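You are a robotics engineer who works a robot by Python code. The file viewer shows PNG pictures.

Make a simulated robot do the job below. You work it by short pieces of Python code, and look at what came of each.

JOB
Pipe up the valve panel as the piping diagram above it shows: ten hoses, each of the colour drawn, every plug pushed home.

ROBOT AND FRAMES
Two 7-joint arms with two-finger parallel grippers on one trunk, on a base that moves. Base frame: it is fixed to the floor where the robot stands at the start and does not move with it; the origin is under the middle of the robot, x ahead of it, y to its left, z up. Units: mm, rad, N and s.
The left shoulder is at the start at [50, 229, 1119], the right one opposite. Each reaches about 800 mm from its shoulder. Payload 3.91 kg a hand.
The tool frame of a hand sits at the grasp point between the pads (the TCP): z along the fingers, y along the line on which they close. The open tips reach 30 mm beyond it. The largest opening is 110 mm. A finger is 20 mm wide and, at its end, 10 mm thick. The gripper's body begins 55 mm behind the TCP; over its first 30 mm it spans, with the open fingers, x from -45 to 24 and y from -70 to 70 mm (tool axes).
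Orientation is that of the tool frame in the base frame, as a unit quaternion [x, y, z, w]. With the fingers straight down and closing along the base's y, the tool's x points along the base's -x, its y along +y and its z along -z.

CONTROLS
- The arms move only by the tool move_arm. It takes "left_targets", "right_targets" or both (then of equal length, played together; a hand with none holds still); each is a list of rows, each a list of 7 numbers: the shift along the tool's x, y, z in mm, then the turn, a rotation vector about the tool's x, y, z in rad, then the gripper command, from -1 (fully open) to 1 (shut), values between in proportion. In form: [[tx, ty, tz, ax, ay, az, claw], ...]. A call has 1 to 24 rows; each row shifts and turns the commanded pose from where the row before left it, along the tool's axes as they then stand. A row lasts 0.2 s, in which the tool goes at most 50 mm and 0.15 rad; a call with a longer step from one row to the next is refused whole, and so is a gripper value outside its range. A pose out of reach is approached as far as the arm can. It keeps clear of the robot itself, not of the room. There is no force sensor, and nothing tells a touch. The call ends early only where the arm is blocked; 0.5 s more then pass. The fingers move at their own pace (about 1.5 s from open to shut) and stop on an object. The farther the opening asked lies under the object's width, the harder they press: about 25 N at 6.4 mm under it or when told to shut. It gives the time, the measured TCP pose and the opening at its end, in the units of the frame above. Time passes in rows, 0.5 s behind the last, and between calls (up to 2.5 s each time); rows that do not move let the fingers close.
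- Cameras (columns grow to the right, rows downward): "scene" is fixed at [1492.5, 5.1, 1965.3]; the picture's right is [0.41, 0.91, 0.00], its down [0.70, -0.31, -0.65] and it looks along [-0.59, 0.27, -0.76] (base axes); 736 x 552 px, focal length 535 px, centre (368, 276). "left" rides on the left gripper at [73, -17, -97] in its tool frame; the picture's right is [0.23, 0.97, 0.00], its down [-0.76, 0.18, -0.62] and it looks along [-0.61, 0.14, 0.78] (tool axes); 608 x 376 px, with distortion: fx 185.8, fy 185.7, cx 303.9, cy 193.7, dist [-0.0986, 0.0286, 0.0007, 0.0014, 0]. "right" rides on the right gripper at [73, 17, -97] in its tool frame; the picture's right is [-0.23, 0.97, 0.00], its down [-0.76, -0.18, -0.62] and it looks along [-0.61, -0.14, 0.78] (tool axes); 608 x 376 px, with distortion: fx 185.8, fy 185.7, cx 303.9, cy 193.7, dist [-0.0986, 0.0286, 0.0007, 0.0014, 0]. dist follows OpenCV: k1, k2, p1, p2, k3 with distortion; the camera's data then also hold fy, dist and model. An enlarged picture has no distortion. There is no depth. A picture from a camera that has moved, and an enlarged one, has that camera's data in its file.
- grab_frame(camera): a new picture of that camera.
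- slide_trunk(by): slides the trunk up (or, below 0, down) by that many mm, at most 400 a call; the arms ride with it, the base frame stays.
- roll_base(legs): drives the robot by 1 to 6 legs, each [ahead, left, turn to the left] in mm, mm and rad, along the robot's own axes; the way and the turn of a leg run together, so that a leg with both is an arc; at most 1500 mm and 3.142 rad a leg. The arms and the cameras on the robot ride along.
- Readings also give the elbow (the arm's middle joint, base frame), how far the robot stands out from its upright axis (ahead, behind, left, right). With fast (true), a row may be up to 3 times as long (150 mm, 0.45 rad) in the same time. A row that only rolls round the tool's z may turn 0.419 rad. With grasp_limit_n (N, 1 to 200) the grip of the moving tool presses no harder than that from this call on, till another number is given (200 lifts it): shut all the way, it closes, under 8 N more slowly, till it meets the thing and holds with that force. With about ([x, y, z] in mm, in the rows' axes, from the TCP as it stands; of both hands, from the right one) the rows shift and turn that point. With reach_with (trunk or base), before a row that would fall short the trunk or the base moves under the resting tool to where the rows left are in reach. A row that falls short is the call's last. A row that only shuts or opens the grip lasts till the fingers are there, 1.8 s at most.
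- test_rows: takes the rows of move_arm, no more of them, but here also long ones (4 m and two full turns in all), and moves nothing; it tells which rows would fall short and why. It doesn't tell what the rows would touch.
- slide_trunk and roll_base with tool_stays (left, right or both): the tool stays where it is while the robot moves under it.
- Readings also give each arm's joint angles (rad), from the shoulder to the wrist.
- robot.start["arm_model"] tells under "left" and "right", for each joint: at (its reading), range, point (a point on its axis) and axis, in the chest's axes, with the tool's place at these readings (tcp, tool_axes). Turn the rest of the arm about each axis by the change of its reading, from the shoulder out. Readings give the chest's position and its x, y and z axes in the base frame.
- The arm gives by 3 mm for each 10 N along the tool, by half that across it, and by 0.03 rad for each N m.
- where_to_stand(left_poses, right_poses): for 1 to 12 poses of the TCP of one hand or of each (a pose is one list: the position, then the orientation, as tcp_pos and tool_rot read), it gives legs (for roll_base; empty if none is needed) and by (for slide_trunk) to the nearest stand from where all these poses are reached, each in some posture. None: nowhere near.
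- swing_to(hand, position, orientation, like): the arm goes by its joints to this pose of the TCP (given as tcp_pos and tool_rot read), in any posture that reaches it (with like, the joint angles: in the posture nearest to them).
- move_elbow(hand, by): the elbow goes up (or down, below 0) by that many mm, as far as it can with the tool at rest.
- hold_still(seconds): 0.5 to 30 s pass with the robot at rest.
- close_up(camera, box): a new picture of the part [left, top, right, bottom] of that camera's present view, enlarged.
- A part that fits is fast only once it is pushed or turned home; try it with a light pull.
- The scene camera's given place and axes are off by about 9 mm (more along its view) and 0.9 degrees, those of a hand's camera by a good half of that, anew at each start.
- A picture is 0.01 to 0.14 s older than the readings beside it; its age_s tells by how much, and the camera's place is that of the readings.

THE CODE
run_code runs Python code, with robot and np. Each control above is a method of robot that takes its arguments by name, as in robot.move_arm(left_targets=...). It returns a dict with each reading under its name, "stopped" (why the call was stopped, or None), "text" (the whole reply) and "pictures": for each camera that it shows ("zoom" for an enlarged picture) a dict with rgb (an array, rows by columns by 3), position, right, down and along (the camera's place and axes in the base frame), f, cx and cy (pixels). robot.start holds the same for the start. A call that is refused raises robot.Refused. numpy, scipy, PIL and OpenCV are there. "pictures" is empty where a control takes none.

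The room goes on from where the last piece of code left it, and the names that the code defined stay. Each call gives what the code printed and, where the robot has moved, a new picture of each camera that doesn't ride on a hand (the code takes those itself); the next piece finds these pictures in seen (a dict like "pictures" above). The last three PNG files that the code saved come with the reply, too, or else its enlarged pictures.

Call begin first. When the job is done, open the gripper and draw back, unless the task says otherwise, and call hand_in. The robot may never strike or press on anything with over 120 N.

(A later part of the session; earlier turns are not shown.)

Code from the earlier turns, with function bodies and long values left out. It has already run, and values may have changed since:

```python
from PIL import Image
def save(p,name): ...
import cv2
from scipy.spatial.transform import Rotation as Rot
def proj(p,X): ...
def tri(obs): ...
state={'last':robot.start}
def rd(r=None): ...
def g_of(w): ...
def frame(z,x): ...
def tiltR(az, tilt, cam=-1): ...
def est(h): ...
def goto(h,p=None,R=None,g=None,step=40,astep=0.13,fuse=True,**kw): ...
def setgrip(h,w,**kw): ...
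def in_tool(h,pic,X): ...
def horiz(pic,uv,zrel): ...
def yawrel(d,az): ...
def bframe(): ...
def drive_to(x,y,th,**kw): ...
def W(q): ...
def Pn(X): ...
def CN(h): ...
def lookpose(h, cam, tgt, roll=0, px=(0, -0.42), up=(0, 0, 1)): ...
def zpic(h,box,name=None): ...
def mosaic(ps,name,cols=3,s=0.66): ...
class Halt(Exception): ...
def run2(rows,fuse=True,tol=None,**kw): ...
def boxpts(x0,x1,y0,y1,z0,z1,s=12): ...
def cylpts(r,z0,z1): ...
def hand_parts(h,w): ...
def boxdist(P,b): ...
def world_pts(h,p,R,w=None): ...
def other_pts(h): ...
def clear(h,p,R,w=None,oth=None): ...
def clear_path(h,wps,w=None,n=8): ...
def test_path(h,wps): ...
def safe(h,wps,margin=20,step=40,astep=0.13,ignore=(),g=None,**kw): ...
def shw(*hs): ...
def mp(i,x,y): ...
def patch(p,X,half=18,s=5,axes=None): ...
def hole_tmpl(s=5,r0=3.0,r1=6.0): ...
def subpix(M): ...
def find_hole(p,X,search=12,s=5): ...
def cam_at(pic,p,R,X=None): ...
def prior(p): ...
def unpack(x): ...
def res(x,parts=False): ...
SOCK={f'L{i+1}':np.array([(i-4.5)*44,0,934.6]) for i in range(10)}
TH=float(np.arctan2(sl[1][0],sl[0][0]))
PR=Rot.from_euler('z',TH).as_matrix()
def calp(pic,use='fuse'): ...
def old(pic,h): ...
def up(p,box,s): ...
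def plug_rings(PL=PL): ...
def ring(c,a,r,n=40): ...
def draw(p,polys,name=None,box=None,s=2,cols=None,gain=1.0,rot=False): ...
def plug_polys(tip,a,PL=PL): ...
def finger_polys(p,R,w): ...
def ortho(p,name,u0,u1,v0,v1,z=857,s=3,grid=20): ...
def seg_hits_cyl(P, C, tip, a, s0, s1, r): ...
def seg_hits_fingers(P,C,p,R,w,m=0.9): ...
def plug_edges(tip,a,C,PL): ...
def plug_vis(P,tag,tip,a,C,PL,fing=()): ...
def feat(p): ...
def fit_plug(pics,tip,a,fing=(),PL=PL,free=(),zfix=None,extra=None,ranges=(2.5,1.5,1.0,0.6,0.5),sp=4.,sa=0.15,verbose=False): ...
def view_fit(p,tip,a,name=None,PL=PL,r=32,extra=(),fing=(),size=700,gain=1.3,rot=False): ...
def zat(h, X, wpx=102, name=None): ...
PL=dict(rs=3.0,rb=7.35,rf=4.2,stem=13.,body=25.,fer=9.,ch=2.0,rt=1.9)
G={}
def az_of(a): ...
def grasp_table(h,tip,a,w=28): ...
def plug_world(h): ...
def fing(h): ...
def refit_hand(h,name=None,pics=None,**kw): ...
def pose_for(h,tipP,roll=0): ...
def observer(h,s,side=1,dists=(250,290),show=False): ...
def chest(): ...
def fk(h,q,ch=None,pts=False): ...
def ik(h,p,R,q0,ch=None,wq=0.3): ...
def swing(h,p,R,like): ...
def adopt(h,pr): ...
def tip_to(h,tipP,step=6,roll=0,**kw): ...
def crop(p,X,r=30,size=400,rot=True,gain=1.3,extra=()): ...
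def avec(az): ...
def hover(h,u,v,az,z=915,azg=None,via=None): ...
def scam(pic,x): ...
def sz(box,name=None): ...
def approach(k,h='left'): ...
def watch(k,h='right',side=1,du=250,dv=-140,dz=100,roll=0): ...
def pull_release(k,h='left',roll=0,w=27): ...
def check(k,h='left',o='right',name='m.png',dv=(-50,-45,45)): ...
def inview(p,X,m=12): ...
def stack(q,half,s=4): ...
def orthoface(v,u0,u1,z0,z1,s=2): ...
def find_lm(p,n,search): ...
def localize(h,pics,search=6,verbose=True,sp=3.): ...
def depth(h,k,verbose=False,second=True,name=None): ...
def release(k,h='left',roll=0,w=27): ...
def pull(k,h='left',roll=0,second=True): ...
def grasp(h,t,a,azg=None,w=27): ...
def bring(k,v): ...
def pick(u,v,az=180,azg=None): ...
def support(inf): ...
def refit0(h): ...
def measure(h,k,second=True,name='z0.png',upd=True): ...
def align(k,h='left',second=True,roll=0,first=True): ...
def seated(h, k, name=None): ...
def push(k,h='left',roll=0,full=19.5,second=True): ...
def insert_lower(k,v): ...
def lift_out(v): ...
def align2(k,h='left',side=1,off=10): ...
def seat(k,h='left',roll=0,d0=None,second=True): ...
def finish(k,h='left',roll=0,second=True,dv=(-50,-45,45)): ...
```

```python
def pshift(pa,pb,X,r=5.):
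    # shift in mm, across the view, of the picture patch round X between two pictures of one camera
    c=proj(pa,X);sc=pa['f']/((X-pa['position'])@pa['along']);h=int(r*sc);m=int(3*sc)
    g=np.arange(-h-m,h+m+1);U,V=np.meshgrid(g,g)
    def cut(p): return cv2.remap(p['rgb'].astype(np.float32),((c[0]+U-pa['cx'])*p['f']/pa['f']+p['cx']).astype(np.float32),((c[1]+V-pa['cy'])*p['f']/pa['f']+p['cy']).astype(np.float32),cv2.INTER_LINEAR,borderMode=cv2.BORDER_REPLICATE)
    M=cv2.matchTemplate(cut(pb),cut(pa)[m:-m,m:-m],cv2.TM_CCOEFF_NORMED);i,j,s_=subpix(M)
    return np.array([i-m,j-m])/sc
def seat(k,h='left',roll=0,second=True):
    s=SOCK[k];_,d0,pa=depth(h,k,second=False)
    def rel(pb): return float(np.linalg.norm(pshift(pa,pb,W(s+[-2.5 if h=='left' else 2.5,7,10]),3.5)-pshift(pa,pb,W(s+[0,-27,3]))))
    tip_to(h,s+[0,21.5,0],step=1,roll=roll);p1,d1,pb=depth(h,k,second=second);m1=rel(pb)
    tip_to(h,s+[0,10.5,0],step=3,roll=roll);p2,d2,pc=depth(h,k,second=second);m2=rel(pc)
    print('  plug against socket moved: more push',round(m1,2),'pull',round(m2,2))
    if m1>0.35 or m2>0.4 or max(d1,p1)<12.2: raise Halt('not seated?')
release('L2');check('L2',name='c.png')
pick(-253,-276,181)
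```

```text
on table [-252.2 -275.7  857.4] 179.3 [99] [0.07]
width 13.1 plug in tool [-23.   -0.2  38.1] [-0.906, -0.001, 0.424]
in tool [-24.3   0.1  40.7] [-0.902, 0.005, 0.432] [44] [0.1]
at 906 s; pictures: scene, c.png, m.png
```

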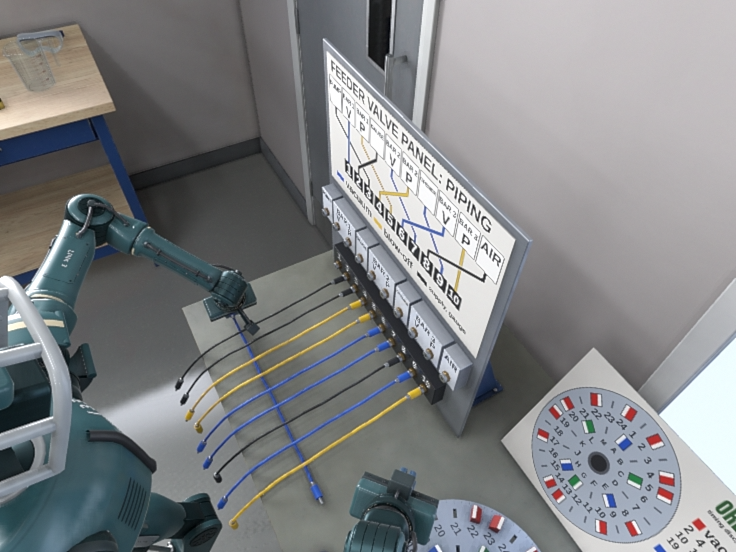

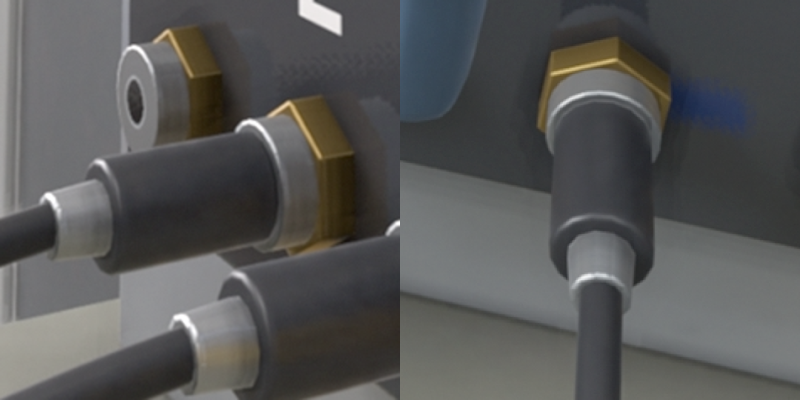

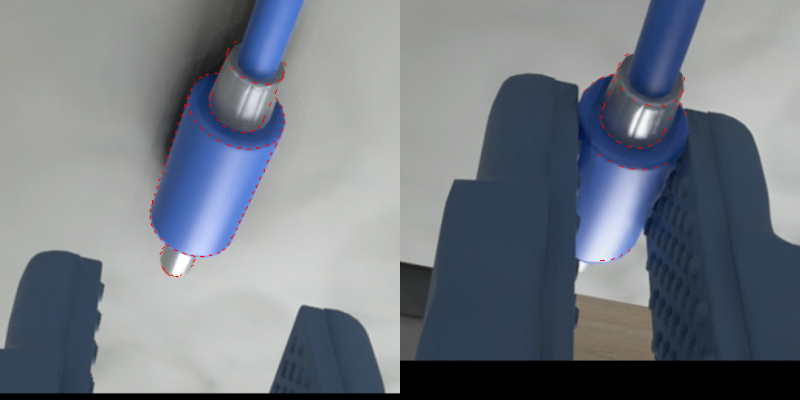

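```python
bring('L1',-276);approach('L1');watch('L1');align2('L1')
```

```text
left loc n4 dp [0.74, -0.02, 1.33] da [0.0002, -0.0003, -0.0001] res 0.0
right loc L1 n1 n2 dp [1.9, 1.0, 0.36] da [0.0013, -0.0003, -0.0015] res 0.16
tip-socket [10.86, -22.1, 1.8] axis [0.006, 1.0, 0.018] in tool [-24.44, 0.03, 40.18] [-0.909, -0.001, 0.416] [43, 64] [0.17, 0.08]
left loc n4 dp [-0.17, -0.12, -0.71] da [-0.0001, 0.0002, -0.0] res 0.0
right loc L1 n1 n2 dp [2.08, 0.98, 0.34] da [0.0014, -0.0, -0.0019] res 0.21
tip-socket [0.13, -5.06, 0.21] axis [0.002, 1.0, 0.005] in tool [-24.43, -0.27, 39.17] [-0.911, -0.003, 0.411] [45, 57] [0.2, 0.14]
at 938 s; pictures: scene, z0.png
```

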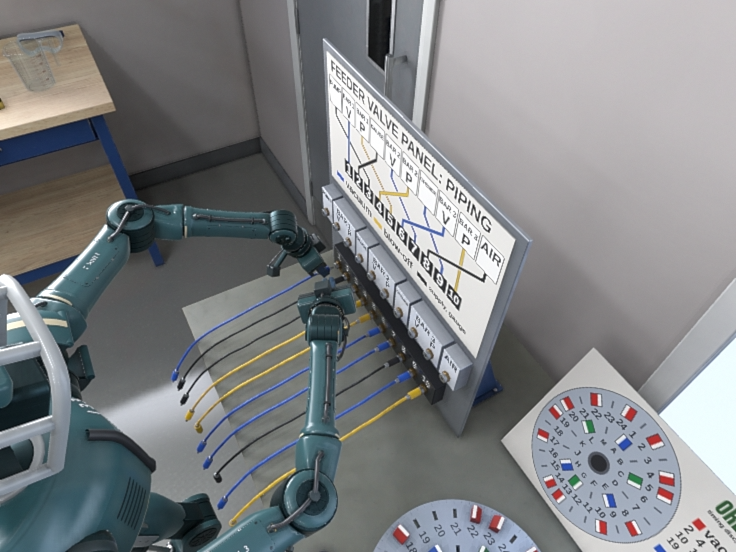

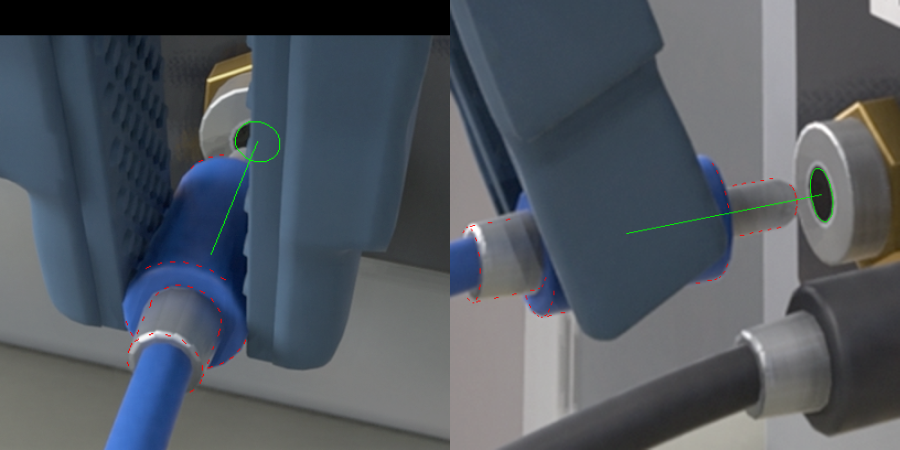

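```python
finish('L1')
safe('right',[(W([400,-180,1140]),PR@tiltR(130,45))],margin=25)
shw()
Sz=sz([150,330,350,540],'z1.png')
```

```text
depth by hand [-0.1, 3.9, 1.1] by plug 4.26 side None n 2 0 w 13.0
  depth by hand [-0.1, 12.8, 0.9] by plug 11.66 side None n 2 0 w 13.0
  depth by hand [-0.2, 12.9, 0.9] by plug 13.37 side 12.95 n 2 2 w 13.0
  depth by hand [-0.1, 12.3, 0.9] by plug 11.18 side 12.54 n 2 2 w 13.0
  plug against socket moved: more push 0.03 pull 0.22
left P [-248.1  -91.2 1034.4] z [-0.0, 0.41, -0.91] x [0.0, -0.91, -0.41] w 26.7 elb [-310.6 -462.7 1227.7] q [1.65, 1.11, -1.72, 1.39, 1.5, -1.1, 0.31]
right P [ 401.5 -178.3 1140.4] z [-0.46, 0.54, -0.71] x [0.45, -0.54, -0.71] w 3.1 elb [ 697.4 -478.5 1187.8] q [1.28, 1.17, -1.03, 2.06, 1.46, -1.08, 0.19]
at 952 s; pictures: scene, c.png, z1.png
```

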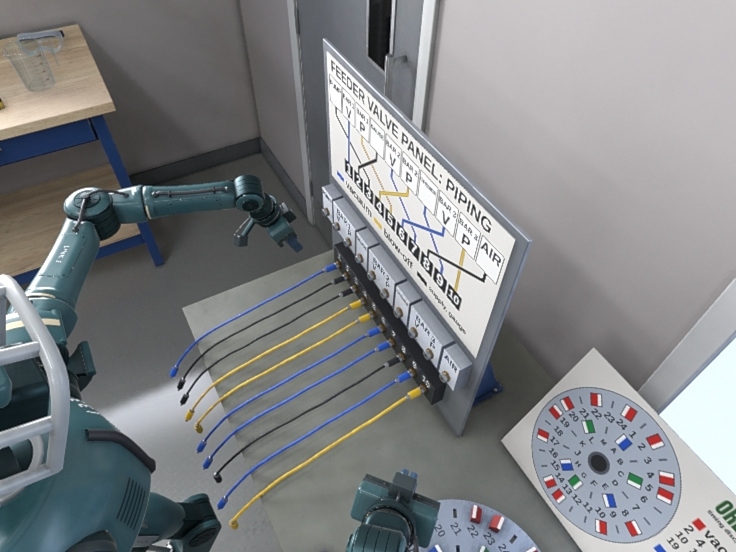

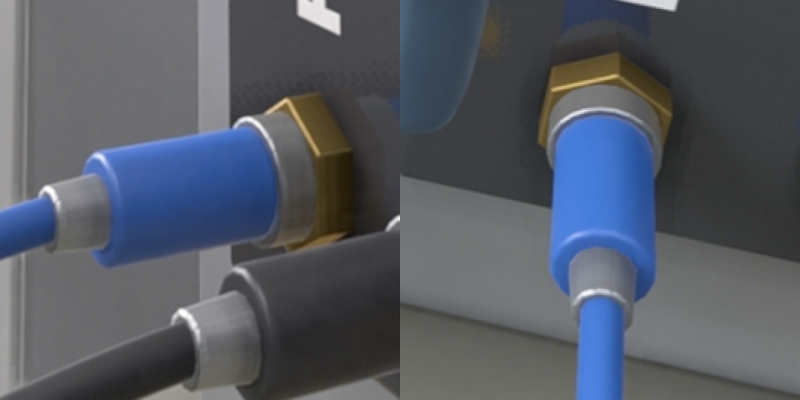

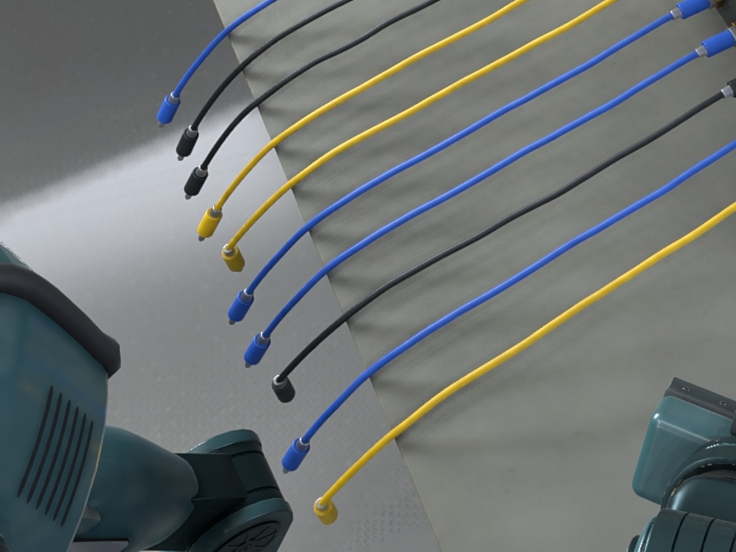

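```python
def goto_base(u,v,**kw):
    X=W([u,v,0]);return drive_to(X[0],X[1],np.pi/2+TH,**kw)
print(Pn(np.r_[state['last']['robot x, y, heading'][:2],0]))
safe('left',[(W([-200,-150,1120]),PR@tiltR(90,25))])
goto_base(130,-890);shw()
wp=[(W([-150,-400,1080]),PR@tiltR(10,0)),(W([-130,-470,1000]),PR@tiltR(-60,-25)),(W([-120,-520,930]),PR@tiltR(-90,-45))]
print(clear_path('left',wp)[:3],test_path('left',wp))
```

```text
[ 190.1 -665.5    0. ]
base [1052.5, -555.9, 1.641] None [538.0, 295.0, 575.0, 576.0]
left P [-259.3 -376.5 1122.1] z [0.01, 0.42, -0.91] x [-0.0, -0.91, -0.42] w 26.7 elb [-386.9 -723.5 1246.3] q [1.81, 1.23, -1.62, 1.74, 1.47, -1.35, 0.52]
right P [ 341.9 -404.  1141.4] z [-0.46, 0.54, -0.71] x [0.45, -0.54, -0.71] w 3.1 elb [ 635.  -706.1 1186.9] q [1.28, 1.17, -1.03, 2.06, 1.46, -1.08, 0.19]
[(130.2, 'fingers-table'), (207.0, 'body-table'), (245.3, 'cam-table')] every row is in reach
at 956 s; pictures: scene
```

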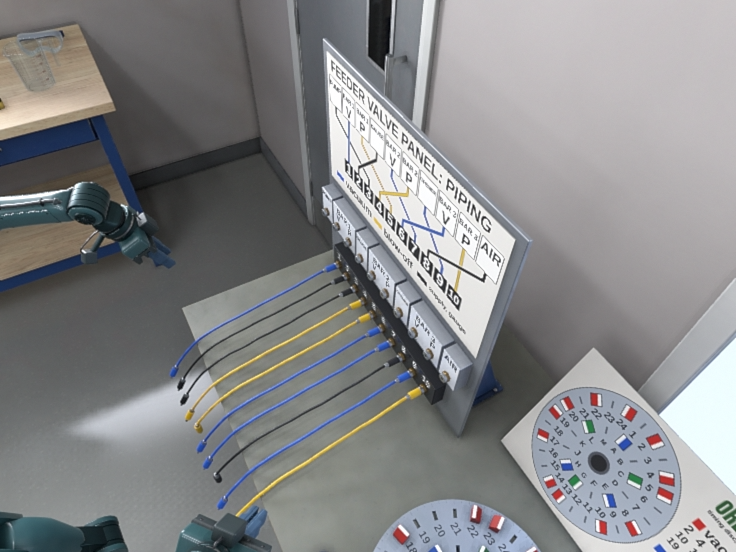

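```python
safe('left',wp[:2]+[(W([-60,-550,930]),PR@tiltR(-90,-45))],g=g_of(30))
safe('right',lookpose('right',[400,-600,900],[100,-470,770],0,px=(0,-0.45)),margin=30)
shw()
A1=zat('left',W([0,-465,780]),330);Image.fromarray(A1['rgb']).resize((1216,752),Image.LANCZOS).save('z0.png')
A2=zat('right',W([60,-465,780]),150);Image.fromarray(A2['rgb'][::-1,::-1]).resize((1216,752),Image.LANCZOS).save('z1.png')
```

```text
Traceback (most recent call last):
  File "code109", line 2, in <module>
    safe('left',wp[:2]+[(W([-60,-550,930]),PR@tiltR(-90,-45))],g=g_of(30))
    ~~~~^^^^^^^^^^^^^^^^^^^^^^^^^^^^^^^^^^^^^^^^^^^^^^^^^^^^^^^^^^^^^^^^^^
  File "code53", line 55, in safe
    if 'every row is in reach' not in t: raise Halt(t)
                                         ^^^^^^^^^^^^^
Halt: left hand would fall short: row 24 (row 24: joint 4 at its end (1 is at the shoulder); short by 8.0 mm and 0.035 rad; the last pose is in reach with the trunk moved by 50.0 mm; with reach_with the robot looks for a place from which the rows are in reach)
at 956 s; pictures: scene
```

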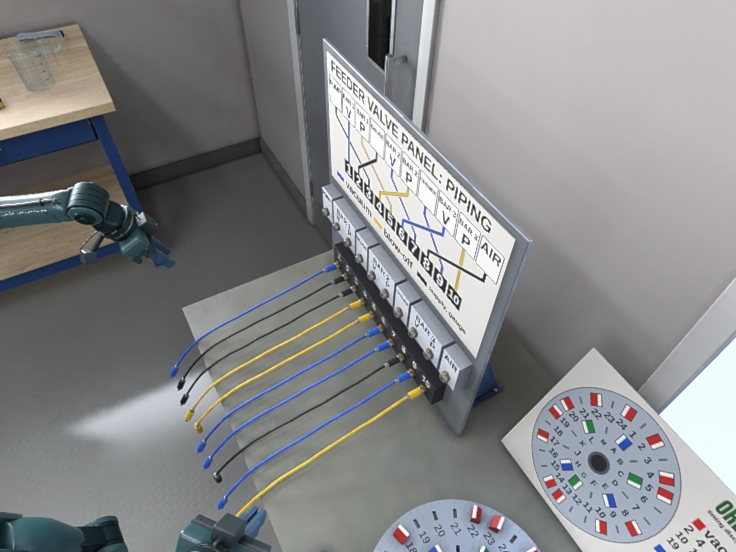

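```python
safe('left',wp[:2]+[(W([-60,-535,895]),PR@tiltR(-90,-45))],g=g_of(30))
shw('left')
A1=zat('left',W([0,-465,780]),330);Image.fromarray(A1['rgb']).resize((1216,752),Image.LANCZOS).save('z0.png')
safe('right',lookpose('right',[430,-530,930],[100,-470,770],0,px=(0,-0.45)),margin=30)
A2=zat('right',W([60,-465,780]),150);Image.fromarray(A2['rgb'][::-1,::-1]).resize((1216,752),Image.LANCZOS).save('z1.png')
```

```text
left P [ -59.5 -534.   895.1] z [-0.0, 0.71, -0.71] x [-0.0, 0.71, 0.71] w 30.0 elb [-333.4 -644.6 1155. ] q [1.32, 0.89, -2.19, 2.39, 0.02, -1.39, -1.2]
at 966 s; pictures: scene, z0.png, z1.png
```

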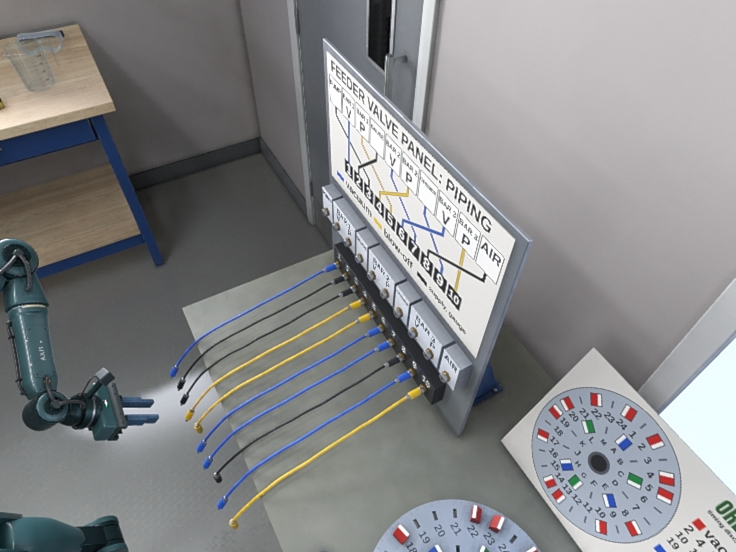

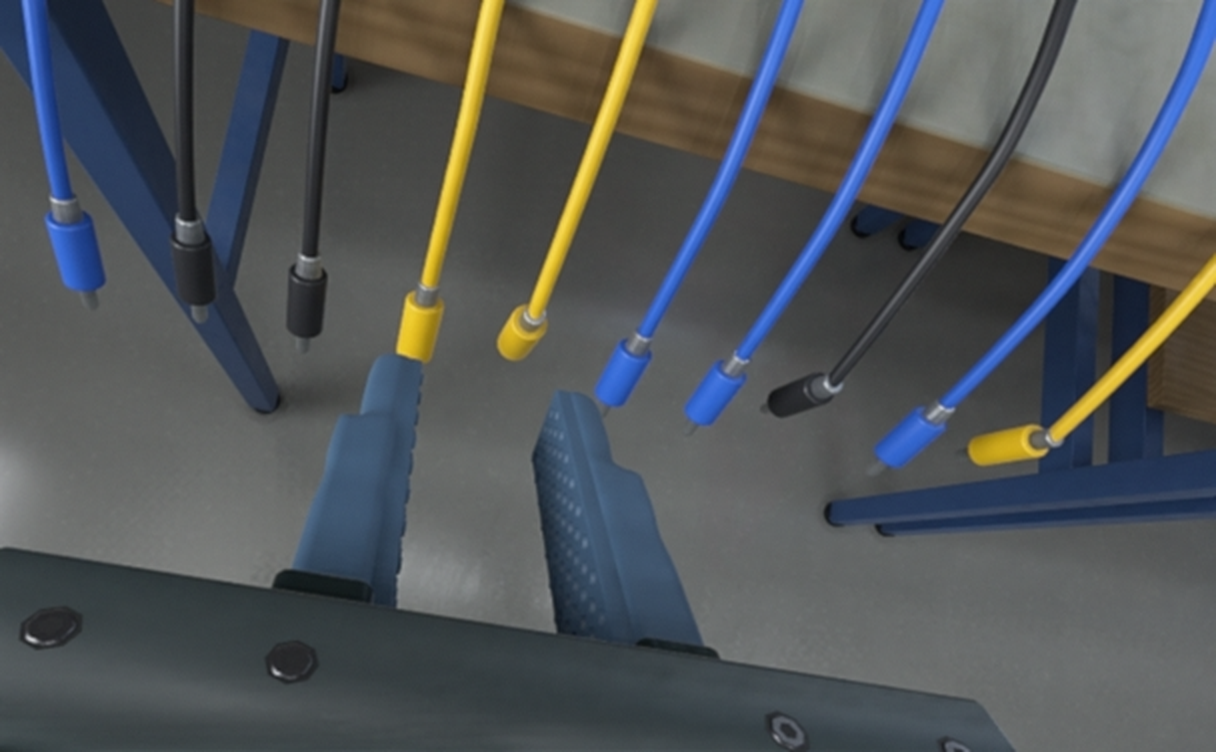

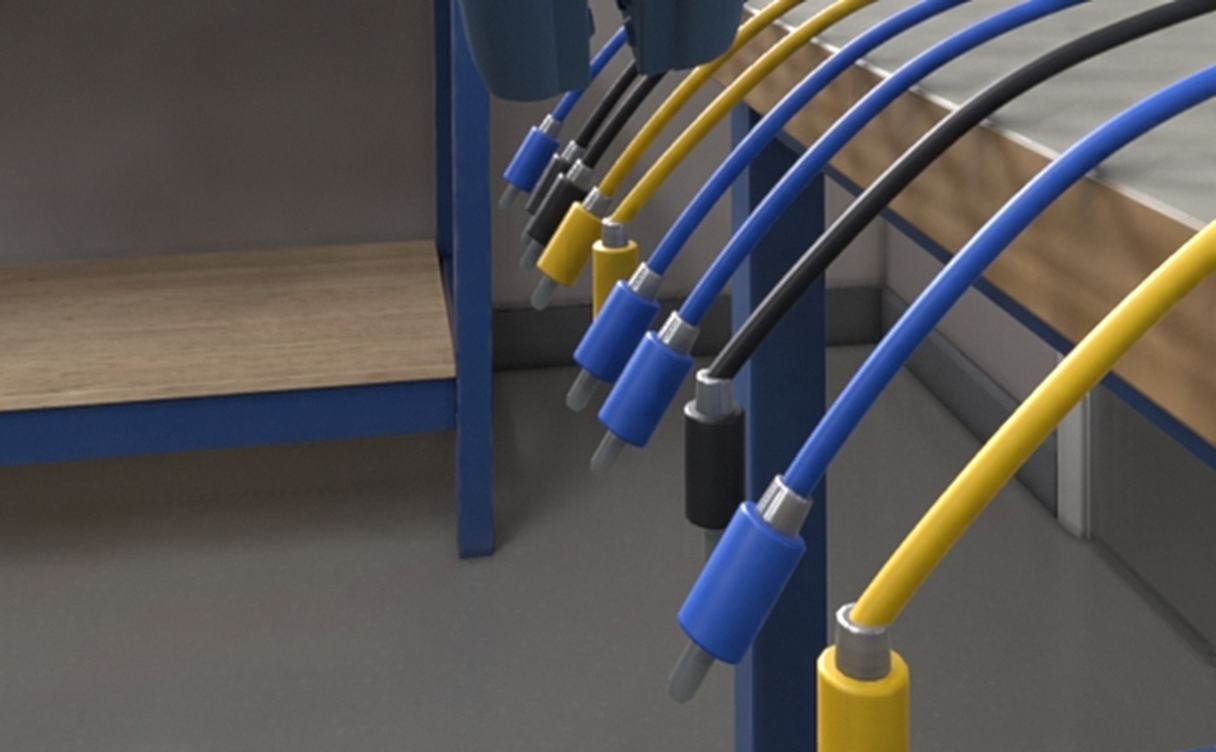

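```python
fa={1:(64,205),2:(188,224),3:(309,262),4:(428,290),5:(535,317),6:(640,340),7:(738,360),8:(830,384),9:(942,409),10:(1049,439)}
fs={1:(175,95),2:(192,128),3:(203,168),4:(216,209),5:(229,247),6:(248,292),7:(265,335),8:(280,380),9:(304,441),10:(323,501)}
fr={9:(789,488),7:(681,320),6:(649,271),4:(600,195),1:(551,120),8:(714,376),10:(863,613),5:(614,225)}
ta_={1:(93,304),2:(200,318),3:(304,348),6:(604,412),7:(689,432),9:(872,471)};tr={9:(680,695),7:(599,467),6:(575,405),4:(540,303),1:(505,205)}
def r2(uv): return ((1215-uv[0])/2,(751-uv[1])/2)
FREE={}
for i in range(1,11):
    o=[(A1,fa[i][0]/2,fa[i][1]/2),(Sz,*fs[i])]+([(A2,*r2(fr[i]))] if i in fr else [])
    X,e=tri(o);a=np.array([0,0,-1.]) if i in(5,8,10) else PR@np.array([0,-0.53,-0.848])
    if i in ta_ and i in tr:
        T,e2=tri([(A1,ta_[i][0]/2,ta_[i][1]/2),(A2,*r2(tr[i]))]);F_,_=tri([o[0],o[2]]);a=(T-F_)/np.linalg.norm(T-F_)
    FREE[i]=(X+a*47,a);print(i,Pn(X),e,np.round(PR.T@a,2).tolist())
```

```text
1 [-206.2 -444.2  785.6] [0.3, 0.5, 0.3] [-0.01, -0.49, -0.87]
2 [-165.  -440.   784.2] [0.2, 0.2] [-0.0, -0.53, -0.85]
3 [-120.3 -443.3  783.5] [0.2, 0.2] [-0.0, -0.53, -0.85]
4 [ -74.2 -444.5  786.4] [0.4, 0.4, 0.6] [-0.0, -0.53, -0.85]
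5 [ -32.2 -446.   787.9] [0.3, 0.5, 0.3] [0.0, 0.0, -1.0]
6 [  13.2 -444.1  785.9] [0.8, 0.9, 0.9] [0.05, -0.5, -0.86]
7 [  56.3 -443.4  786.2] [0.8, 1.2, 1.0] [0.04, -0.52, -0.85]
8 [  98.7 -444.8  787.2] [1.1, 1.6, 1.5] [0.0, 0.0, -1.0]
9 [ 154.4 -443.5  786. ] [1.2, 1.6, 1.6] [0.04, -0.5, -0.86]
10 [ 206.1 -446.4  789.1] [1.5, 1.9, 2.0] [0.0, 0.0, -1.0]
at 966 s; pictures: none, as the robot has not moved
```

```python
G1=dict(tip=np.array([-24.4,0,38.3]),a=np.array([-0.907,0,0.421]))
def air_pose(tip,a,yaw=0):
    y=Rot.from_euler('z',yaw,degrees=True).apply(PR[:,0]);R=frame(a,y)@frame(G1['a'],[0,1,0]).T
    return tip-R@G1['tip'],R
def air_hover(h,i):
    tip,a=FREE[i];p,R=air_pose(tip,a);sd=1 if h=='left' else -1
    pa=p-R[:,2]*62+PR@[-45*sd,0,0];pb=p-R[:,2]*42
    safe(h,[(pa-R[:,2]*20+[0,0,20],R),(pa,R)],g=g_of(30),step=25)
    V1=zat(h,tip-a*24,110);k1=est(h)
    goto(h,pb,R,step=12,fuse=False);V2=zat(h,tip-a*24,110)
    best=None
    for o in([0,0,0],[0,2.5,0],[0,-2.5,0],[0,0,2.5],[0,0,-2.5]):
        t,aa,inf=fit_plug([V1,V2],tip+PR@o,a,fing=[],PL=PL,ranges=(3,2,1.5,1,0.6,0.5),sp=6)
        if best is None or support(inf)>best[0]:best=(support(inf),t,aa,inf)
    _,t,aa,inf=best
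    print('free plug',Pn(t),'moved',PR.T@(t-tip),np.round(PR.T@aa,2).tolist(),inf['n'],inf['mad'])
    mosaic([view_fit(V,t,aa,PL=PL,size=400,r=36) for V in(V1,V2)],'z0.png',2,1)
    FREE[i]=(t,aa)
    if min(inf['n'])<60 or max(inf['mad'])>0.2: raise Halt('poor fit')
def park(h):
    sd=1 if h=='right' else -1;uc,vc=Pn(state['last']['chest position'])[:2]
    safe(h,[(W([uc+sd*260,vc+450,1200]),PR@tiltR(90+sd*25,45))],margin=25)
park('right')
goto_base(400,-890)
air_hover('left',10);shw()
```

```text
base [1331.4, -528.0, 1.642] None [480.0, 295.0, 529.0, 592.0]
free plug [ 204.3 -450.7  749.2] moved [-1.8 -4.2  7. ] [0.01, 0.02, -1.0] [105, 72] [0.09, 0.26]
Traceback (most recent call last):
  File "code112", line 26, in <module>
    air_hover('left',10);shw()
    ~~~~~~~~~^^^^^^^^^^^
  File "code112", line 20, in air_hover
    if min(inf['n'])<60 or max(inf['mad'])>0.2: raise Halt('poor fit')
                                                ^^^^^^^^^^^^^^^^^^^^^^
Halt: poor fit
at 976 s; pictures: scene, z0.png
```

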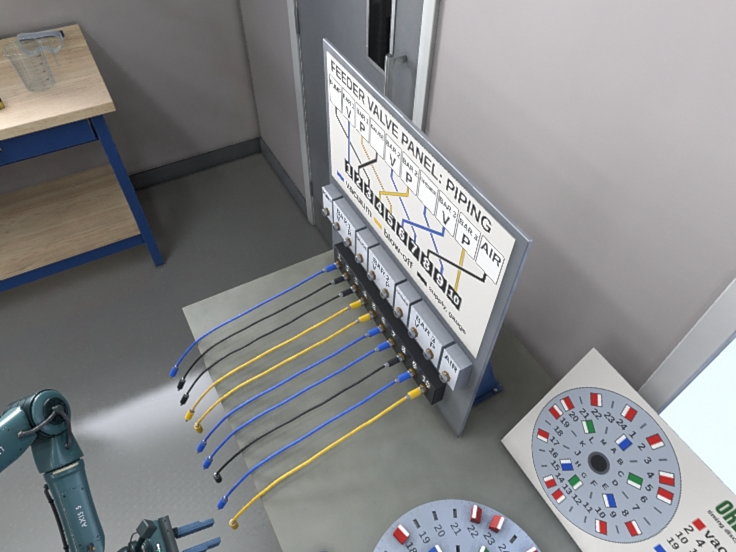

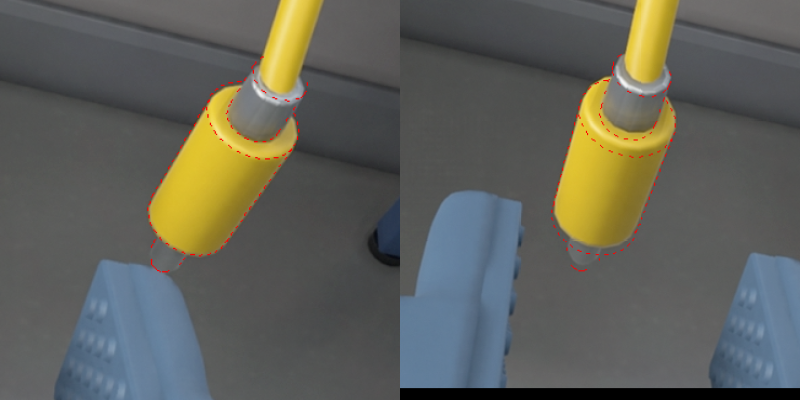

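```python
def air_fit(h,i,wide=True,fg=()):
    tip,a=FREE[i];rd(robot.hold_still(seconds=0.5));V=zat(h,tip-a*24,105);best=None
    for o in(([0,0,0],[0,3,0],[0,-3,0],[0,0,3],[0,0,-3],[3,0,0],[-3,0,0]) if wide else([0,0,0],[0,1.5,0],[0,-1.5,0])):
        t,aa,inf=fit_plug([V],tip+PR@o,a,fing=fg,PL=PL,ranges=(3,2,1.5,1,0.6,0.5) if wide else(1.5,1,0.6,0.5),sp=5,sa=0.08)
        if best is None or support(inf)>best[0]:best=(support(inf),t,aa,inf)
    _,t,aa,inf=best;p,R=est(h)
    print('free plug',Pn(t),'moved',PR.T@(t-tip),np.round(PR.T@aa,2).tolist(),'in tool',R.T@(t-p),np.round(R.T@aa,2).tolist(),inf['n'],inf['mad'])
    im=view_fit(V,t,aa,PL=PL,size=400,r=34,fing=fg)
    if min(inf['n'])<(60 if wide else 45) or max(inf['mad'])>0.2: save(dict(rgb=im),'z0.png');raise Halt('poor fit')
    FREE[i]=(t,aa);return im
def air_enter(h,i):
    im0=air_fit(h,i)
    p,R=air_pose(*FREE[i]);goto(h,p-R[:,2]*24,R,step=10,fuse=False);goto(h,p,R,step=6,fuse=False)
    im1=air_fit(h,i,False,[fing(h)])
    p,R=air_pose(*FREE[i]);goto(h,p,R,step=4,fuse=False)
    return [im0,im1]
ims=air_enter('left',10);mosaic(ims,'z0.png',2,1)
```

```text
free plug [ 204.5 -446.9  746. ] moved [ 0.2  3.8 -3.1] [-0.0, 0.0, -1.0] in tool [-21.1  -1.6  78.2] [-0.91, -0.0, 0.42] [101] [0.08]
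free plug [ 204.8 -444.6  745.6] moved [ 0.3  2.3 -0.4] [-0.0, 0.01, -1.0] in tool [-23.8   0.3  40.6] [-0.9, 0.0, 0.43] [97] [0.08]
at 981 s; pictures: scene, z0.png
```

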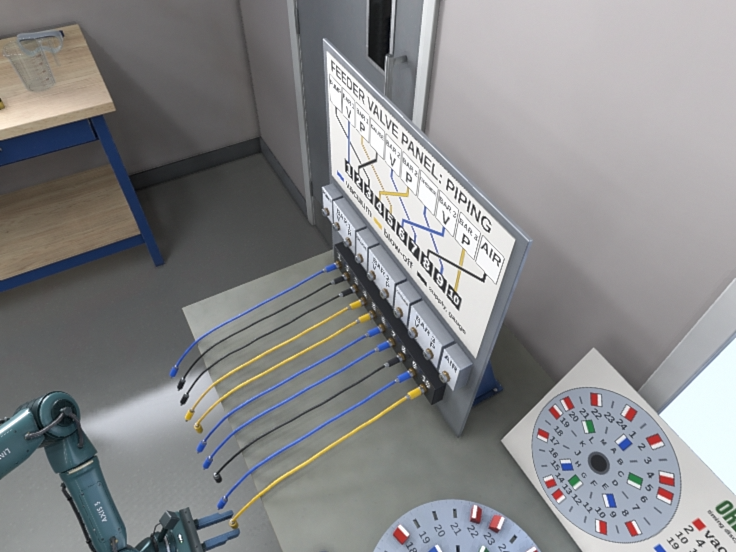

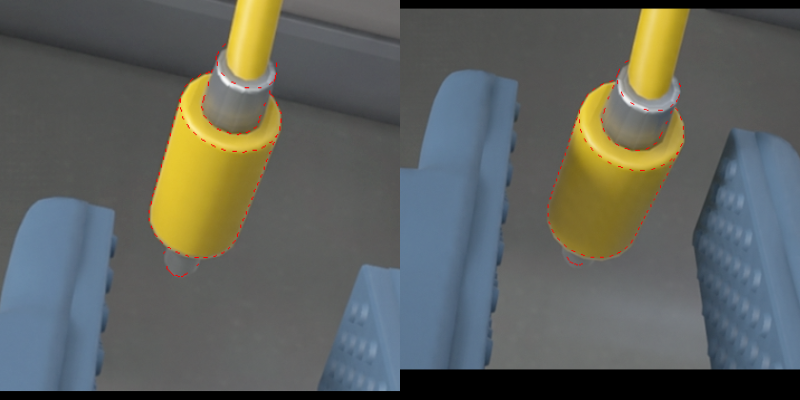

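```python
def air_close(h):
    r=setgrip(h,0);print('width',r[h+'_width'])
    if not 12<r[h+'_width']<14.2: raise Halt('width')
    rd(robot.hold_still(seconds=0.5))
    p,R=est(h);t0=p+R@G1['tip'];a0=R@G1['a'];V=zat(h,t0-a0*22,102);best=None;n=np.cross(a0,R[:,1])
    def ex(t,a): return [(R.T@(t-a*27-p))[1]/0.25,(R.T@a)[1]/0.015,((t-t0)@n)/0.8]
    for o,o2 in((0,0),(-1.5,0),(1.5,0),(0,1.5),(0,-1.5)):
        t,a,inf=fit_plug([V],t0+a0*o+n*o2,a0,fing=[fing(h)],extra=ex,PL=PL,ranges=(1.2,0.8,0.5,0.5),sp=2,sa=0.03)
        if best is None or support(inf)>best[0]:best=(support(inf),t,a,inf)
    _,t,a,inf=best;G[h]=dict(tip=R.T@(t-p),a=R.T@a);print('in tool',G[h]['tip'],np.round(G[h]['a'],3).tolist(),inf['n'],inf['mad'])
    return view_fit(V,t,a,PL=PL,fing=[fing(h)],size=400)
def TR(h,az,tilt): return PR@tiltR(az if h=='left' else 180-az,tilt)
def turn1(h,i):
    p,R=est(h);q=Pn(p);sd=1 if h=='left' else -1;t0=-np.degrees(np.arcsin((PR.T@R[:,2])[1]))
    wp=[(W([q[0],q[1]+8,q[2]+70]),TR(h,-90,t0+12)),(W([q[0]+5*sd,-420,965]),TR(h,-90,-12)),(W([q[0]+55*sd,-350,1040]),TR(h,-45,0)),(W([q[0]+85*sd,-290,1075]),TR(h,0,10))]
    safe(h,wp,step=15,astep=0.08)
im=air_close('left');save(dict(rgb=im),'z0.png')
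turn1('left',10);shw()
```

```text
width 13.0
in tool [-24.7  -0.1  38.5] [-0.914, 0.003, 0.406] [45] [0.11]
left P [ 291.5 -290.5 1074.4] z [0.17, -0.0, -0.99] x [-0.99, 0.0, -0.17] w 13.0 elb [  87.6 -540.7 1244.2] q [1.66, 0.34, -1.6, 1.0, 1.78, -1.51, -0.91]
right P [ 663.6 -436.6 1197.7] z [-0.3, 0.64, -0.71] x [0.3, -0.64, -0.7] w 3.1 elb [ 927.5 -738.1 1206.5] q [1.33, 1.29, -0.87, 2.2, 1.45, -1.29, 0.47]
at 991 s; pictures: scene, z0.png
```

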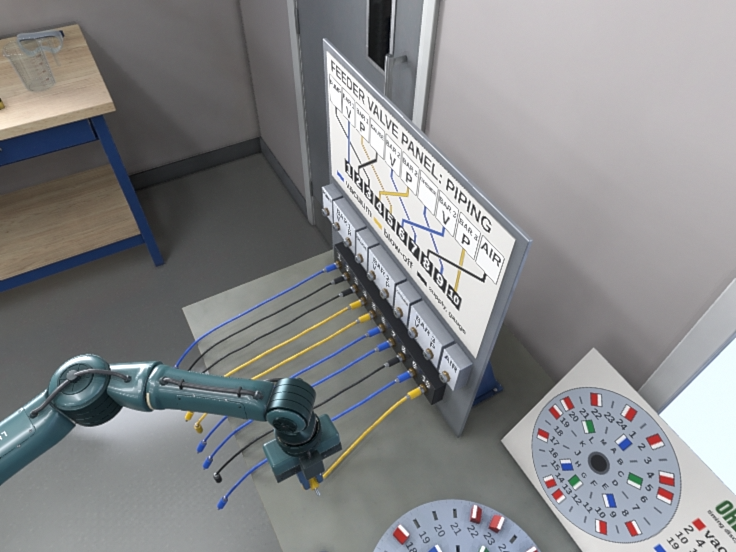

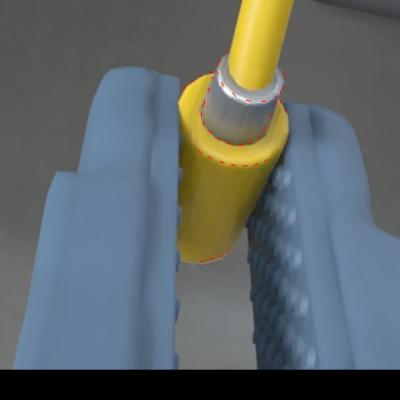

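```python
def turn2(h,i,k):
    s=SOCK[k];q=Pn(est(h)[0]);sd=1 if h=='left' else -1
    um=0.5*(q[0]+s[0]+40*sd)
    wp=[(W([um,-205,1110]),TR(h,45,20)),pose_for(h,s+[25*sd,-85,8]),pose_for(h,s+[0,-30,0])]
    safe(h,wp,step=14,astep=0.08,margin=15)
goto_base(400,-665,tool_stays='left')
turn2('left',10,'U9');shw()
watch('U9')
zat('left',W(SOCK['U9']+[0,0,-40]),330,'z1.png')
```

```text
base [1308.4, -307.1, 1.645] None [480.0, 295.0, 483.0, 591.0]
left P [ 196.3  -68.  1099.2] z [0.0, 0.41, -0.91] x [-0.0, -0.91, -0.41] w 13.0 elb [ -12.8 -365.  1264.8] q [1.78, 0.68, -1.7, 1.51, 1.42, -1.3, 0.86]
right P [ 656.3 -211.4 1198.3] z [-0.3, 0.64, -0.71] x [0.3, -0.64, -0.7] w 3.1 elb [ 918.8 -511.5 1208. ] q [1.34, 1.29, -0.87, 2.19, 1.45, -1.3, 0.47]
at 1006 s; pictures: scene, z1.png
```

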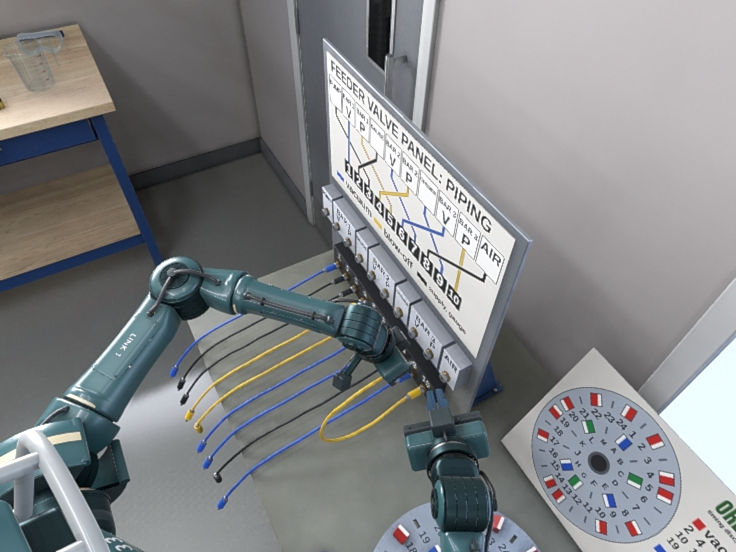

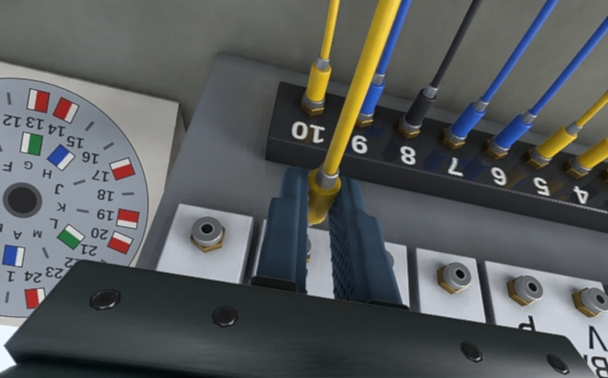

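```python
def wide(h,k):
    s=SOCK[k]
    if k[0]=='U': return zat(h,W(s+[0,0,-45]),250)
    return zat(h,W(s+[(-25 if s[0]>-100 else 25),0,0]),290)
def measure(h,k,second=True,name='z0.png',upd=True):
    o='right' if h=='left' else 'left';s=SOCK[k];t,a=plug_world(h)
    pk,p,R,n=localize(h,[zat(h,t-a*22,102),wide(h,k)]);pics=[pk[0]];fg=[(p,R,state['last'][h+'_width'])]
    if second:
        po,p2,R2,n2=localize(o,[zat(o,t-a*8+[0,0,6],102)]);pics.append(po[0])
    t,a=p+R@G[h]['tip'],R@G[h]['a']
    def ex(t,a): return [((R.T@(t-a*27-p))[1]+(0.15 if h=='left' else 0))/(0.2 if h=='left' else 0.4),(R.T@a)[1]/0.01]
    t,a,inf=fit_plug(pics,t,a,fing=fg,extra=ex,PL=PL,ranges=(2,1.5,1.0,0.7,0.5,0.5))
    gt,ga=R.T@(t-p),R.T@a
    print('tip-socket',np.round(Pn(t)-s,2).tolist(),'axis',np.round(PR.T@a,3).tolist(),'in tool',np.round(gt,2).tolist(),np.round(ga,3).tolist(),inf['n'],inf['mad'])
    if upd:G[h]=dict(tip=gt,a=ga)
    ex_=[ring(W(s),PR[:,1],3.3),[W(s),W(s+[0,-30,0])]]
    if name: Image.fromarray(np.hstack([view_fit(q,t,a,PL=PL,fing=fg,extra=ex_,r=32,size=450,rot=True) for q in pics])).save(name)
    state['meas']=dict(n=n,mad=inf['mad'])
    return Pn(t)-s,PR.T@a,pics,(p,R)
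def depth(h,k,verbose=False,second=True,name=None):
    s=SOCK[k];t,a=plug_world(h);o='right' if h=='left' else 'left'
    pk,p,R,n=localize(h,[zat(h,t-a*26,102),wide(h,k)],search=9,verbose=verbose,sp=5)
    fg=[(p,R,state['last'][h+'_width'])];t,a=p+R@G[h]['tip'],R@G[h]['a'];d0=Pn(t)-s
    def ex(t,a): return np.r_[(Pn(t)-s)[[0,2]]/0.15,(PR.T@a)[[0,2]]/0.02]
    t2,a2,inf=fit_plug([pk[0]],t,a,fing=fg,extra=ex,PL=PL,ranges=(1.5,1.0,0.6,0.5));d1=(Pn(t2)-s)[1];d2=None;n2=0
    if second:
        po,p2,R2,n2=localize(o,[zat(o,W(s+[0,-12,12]),102)],verbose=verbose)
        t3,a3,inf3=fit_plug(po,t2,a2,fing=fg,extra=ex,PL=PL,ranges=(2.5,1.5,1.0,0.6,0.5));d2=round(float((Pn(t3)-s)[1]),2)
    print('  depth by hand',np.round(d0,1).tolist(),'by plug',round(d1,2),'side',d2,'n',n,n2,'w',state['last'][h+'_width'])
    return (d1 if d2 is None or n>=3 else d2),d0[1],pk[0]
align('U9')
```

```text
left loc U10 U7 n10 n6 n7 n8 n9 dp [-0.79, -0.45, 1.22] da [-0.0, -0.0014, -0.0002] res 0.18
right loc U10 U6 U7 U8 U9 l9 n6 dp [0.97, 0.32, 0.84] da [0.0002, -0.0025, -0.0005] res 0.59
tip-socket [-0.05, -29.67, 0.68] axis [0.009, 1.0, 0.004] in tool [-25.21, -0.31, 38.68] [-0.915, -0.005, 0.403] [42, 61] [0.18, 0.13]
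left loc U10 U7 n10 n6 n7 n8 dp [0.63, 0.86, 1.52] da [0.0012, -0.0009, -0.001] res 0.1
right loc U10 U9 l8 l9 dp [-0.42, 2.07, -0.06] da [-0.0011, -0.0018, 0.0019] res 0.23
tip-socket [0.32, -3.5, 1.4] axis [-0.005, 1.0, 0.001] in tool [-25.25, 0.07, 38.87] [-0.915, 0.001, 0.404] [42, 51] [0.18, 0.14]
left loc U10 U7 n10 n6 n7 n8 dp [-0.83, 0.19, 0.34] da [0.0022, -0.0009, 0.0046] res 0.09
right loc U10 U9 l8 l9 dp [-0.61, 2.05, -0.05] da [-0.0011, -0.0018, 0.0023] res 0.23
tip-socket [-1.13, -3.79, 0.25] axis [-0.008, 1.0, 0.002] in tool [-25.33, 0.22, 39.1] [-0.915, 0.004, 0.404] [43, 54] [0.19, 0.16]
left loc U10 U7 U8 n10 n6 n7 n8 dp [-0.01, -0.31, 0.05] da [0.002, -0.0004, 0.0007] res 0.09
right loc U10 U9 l8 l9 dp [-0.41, 1.95, -0.03] da [-0.0012, -0.0016, 0.0022] res 0.25
tip-socket [-0.31, -4.19, -0.02] axis [-0.007, 1.0, -0.002] in tool [-25.24, 0.5, 39.21] [-0.913, 0.01, 0.408] [43, 53] [0.18, 0.16]
at 1009 s; pictures: scene, z0.png
```

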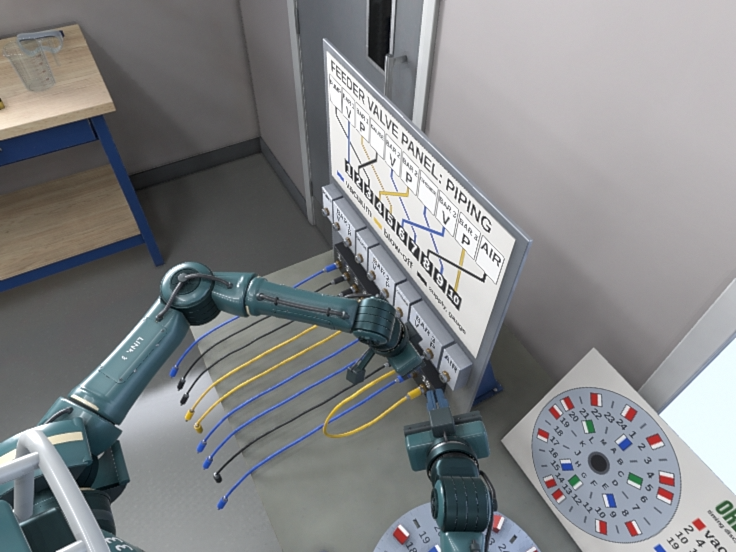

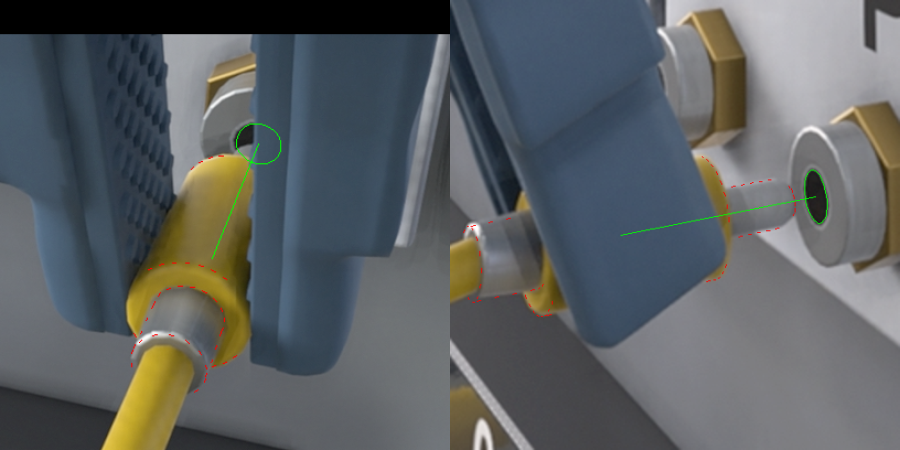

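```python
finish('U9')
shw()
```

```text
depth by hand [-0.6, 3.6, -0.4] by plug 3.64 side None n 7 0 w 13.0
  depth by hand [-0.5, 13.3, -0.1] by plug 14.11 side None n 3 0 w 13.0
  depth by hand [-0.5, 13.3, -0.1] by plug 14.08 side 13.97 n 3 4 w 13.0
  depth by hand [-0.5, 13.5, -0.4] by plug 13.6 side 12.63 n 7 3 w 13.0
  plug against socket moved: more push 0.05 pull 0.17
left P [ 146.2  -91.7 1174.4] z [0.0, 0.41, -0.91] x [-0.01, -0.91, -0.41] w 26.9 elb [ -41.3 -398.6 1288.7] q [1.89, 0.81, -1.63, 1.56, 1.51, -1.44, 0.74]
right P [ 338.9  -86.3 1199.8] z [-0.8, 0.41, -0.44] x [0.49, 0.01, -0.87] w 3.1 elb [ 716.6 -320.  1163.5] q [1.36, 0.36, -1.04, 1.51, 1.38, -0.89, -0.29]
at 1020 s; pictures: scene, c.png
```

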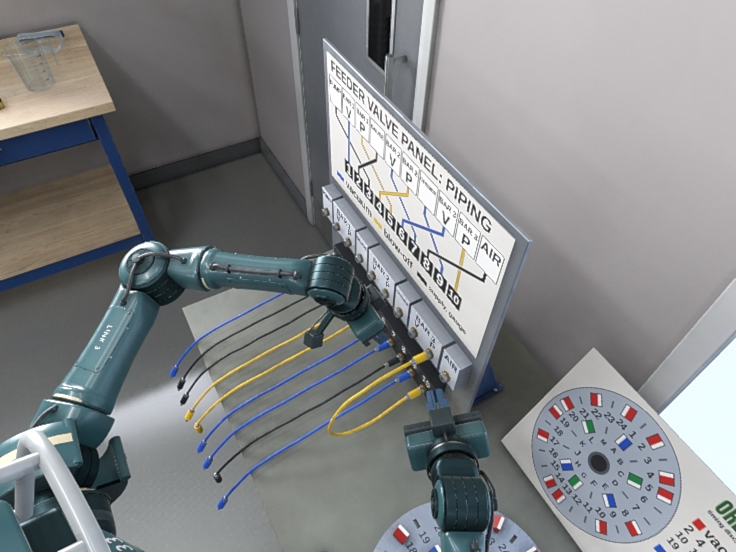

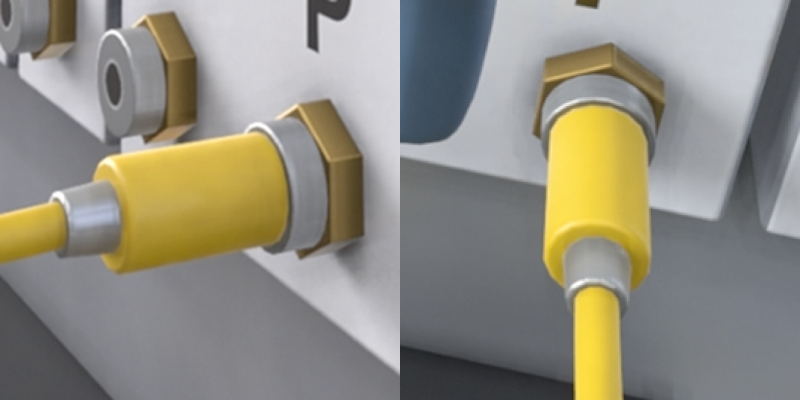

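```python
def fetch(i,uc):
    park('right')
    q=Pn(est('left')[0]);safe('left',(W([q[0],min(q[1],-110),1190]),PR@tiltR(90,25)))
    goto_base(uc,-890)
    tip,a=FREE[i];u=Pn(tip)[0];p,R=air_pose(tip,a);pb=p-R[:,2]*45
    wp=[(W([u,-400,1110]),PR@tiltR(10,0)),(W([u,-480,990]),PR@tiltR(-65,-22)),(pb-R[:,2]*35+[0,0,25],R),(pb,R)]
    safe('left',wp,g=g_of(30),step=25)
    ims=air_enter('left',i);mosaic(ims,'z0.png',2,1)
    return ims
def turn1(h,i):
    p,R=est(h);q=Pn(p);t0=-np.degrees(np.arcsin((PR.T@R[:,2])[1]))
    wp=[(W([q[0],q[1]+8,q[2]+70]),TR(h,-90,t0+12)),(W([q[0]+5,-430,965]),TR(h,-90,-10)),(W([q[0]+35,-365,1050]),TR(h,-45,0)),(W([q[0]+55,-305,1095]),TR(h,0,10))]
    safe(h,wp,step=15,astep=0.08)
def turn2(h,i,k):
    s=SOCK[k];q=Pn(est(h)[0]);um=0.5*(q[0]+s[0]+20)
    wp=[(W([um,-215,1140]),TR(h,45,20)),pose_for(h,s+[5,-85,35]),pose_for(h,s+[0,-55,6]),pose_for(h,s+[0,-28,0])]
    safe(h,wp,step=14,astep=0.08,margin=15)
def carry_up(i,k,uc,ims):
    ims=ims+[air_close('left')];mosaic(ims,'m.png',3,1)
    turn1('left',i);goto_base(uc,-665,tool_stays='left');turn2('left',i,k)
ims=fetch(8,370)
```

```text
base [1291.3, -535.8, 1.641] None [574.0, 295.0, 512.0, 592.0]
free plug [  98.4 -441.7  739.8] moved [-0.3  3.1 -0.4] [-0.01, -0.02, -1.0] in tool [-23.3  -0.1  85.8] [-0.92, -0.01, 0.4] [98] [0.08]
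free plug [  98.9 -443.2  740.3] moved [ 0.5 -1.6  0.5] [-0.0, -0.01, -1.0] in tool [-24.6   0.5  36.7] [-0.9, 0.0, 0.43] [92] [0.07]
at 1037 s; pictures: scene, z0.png
```

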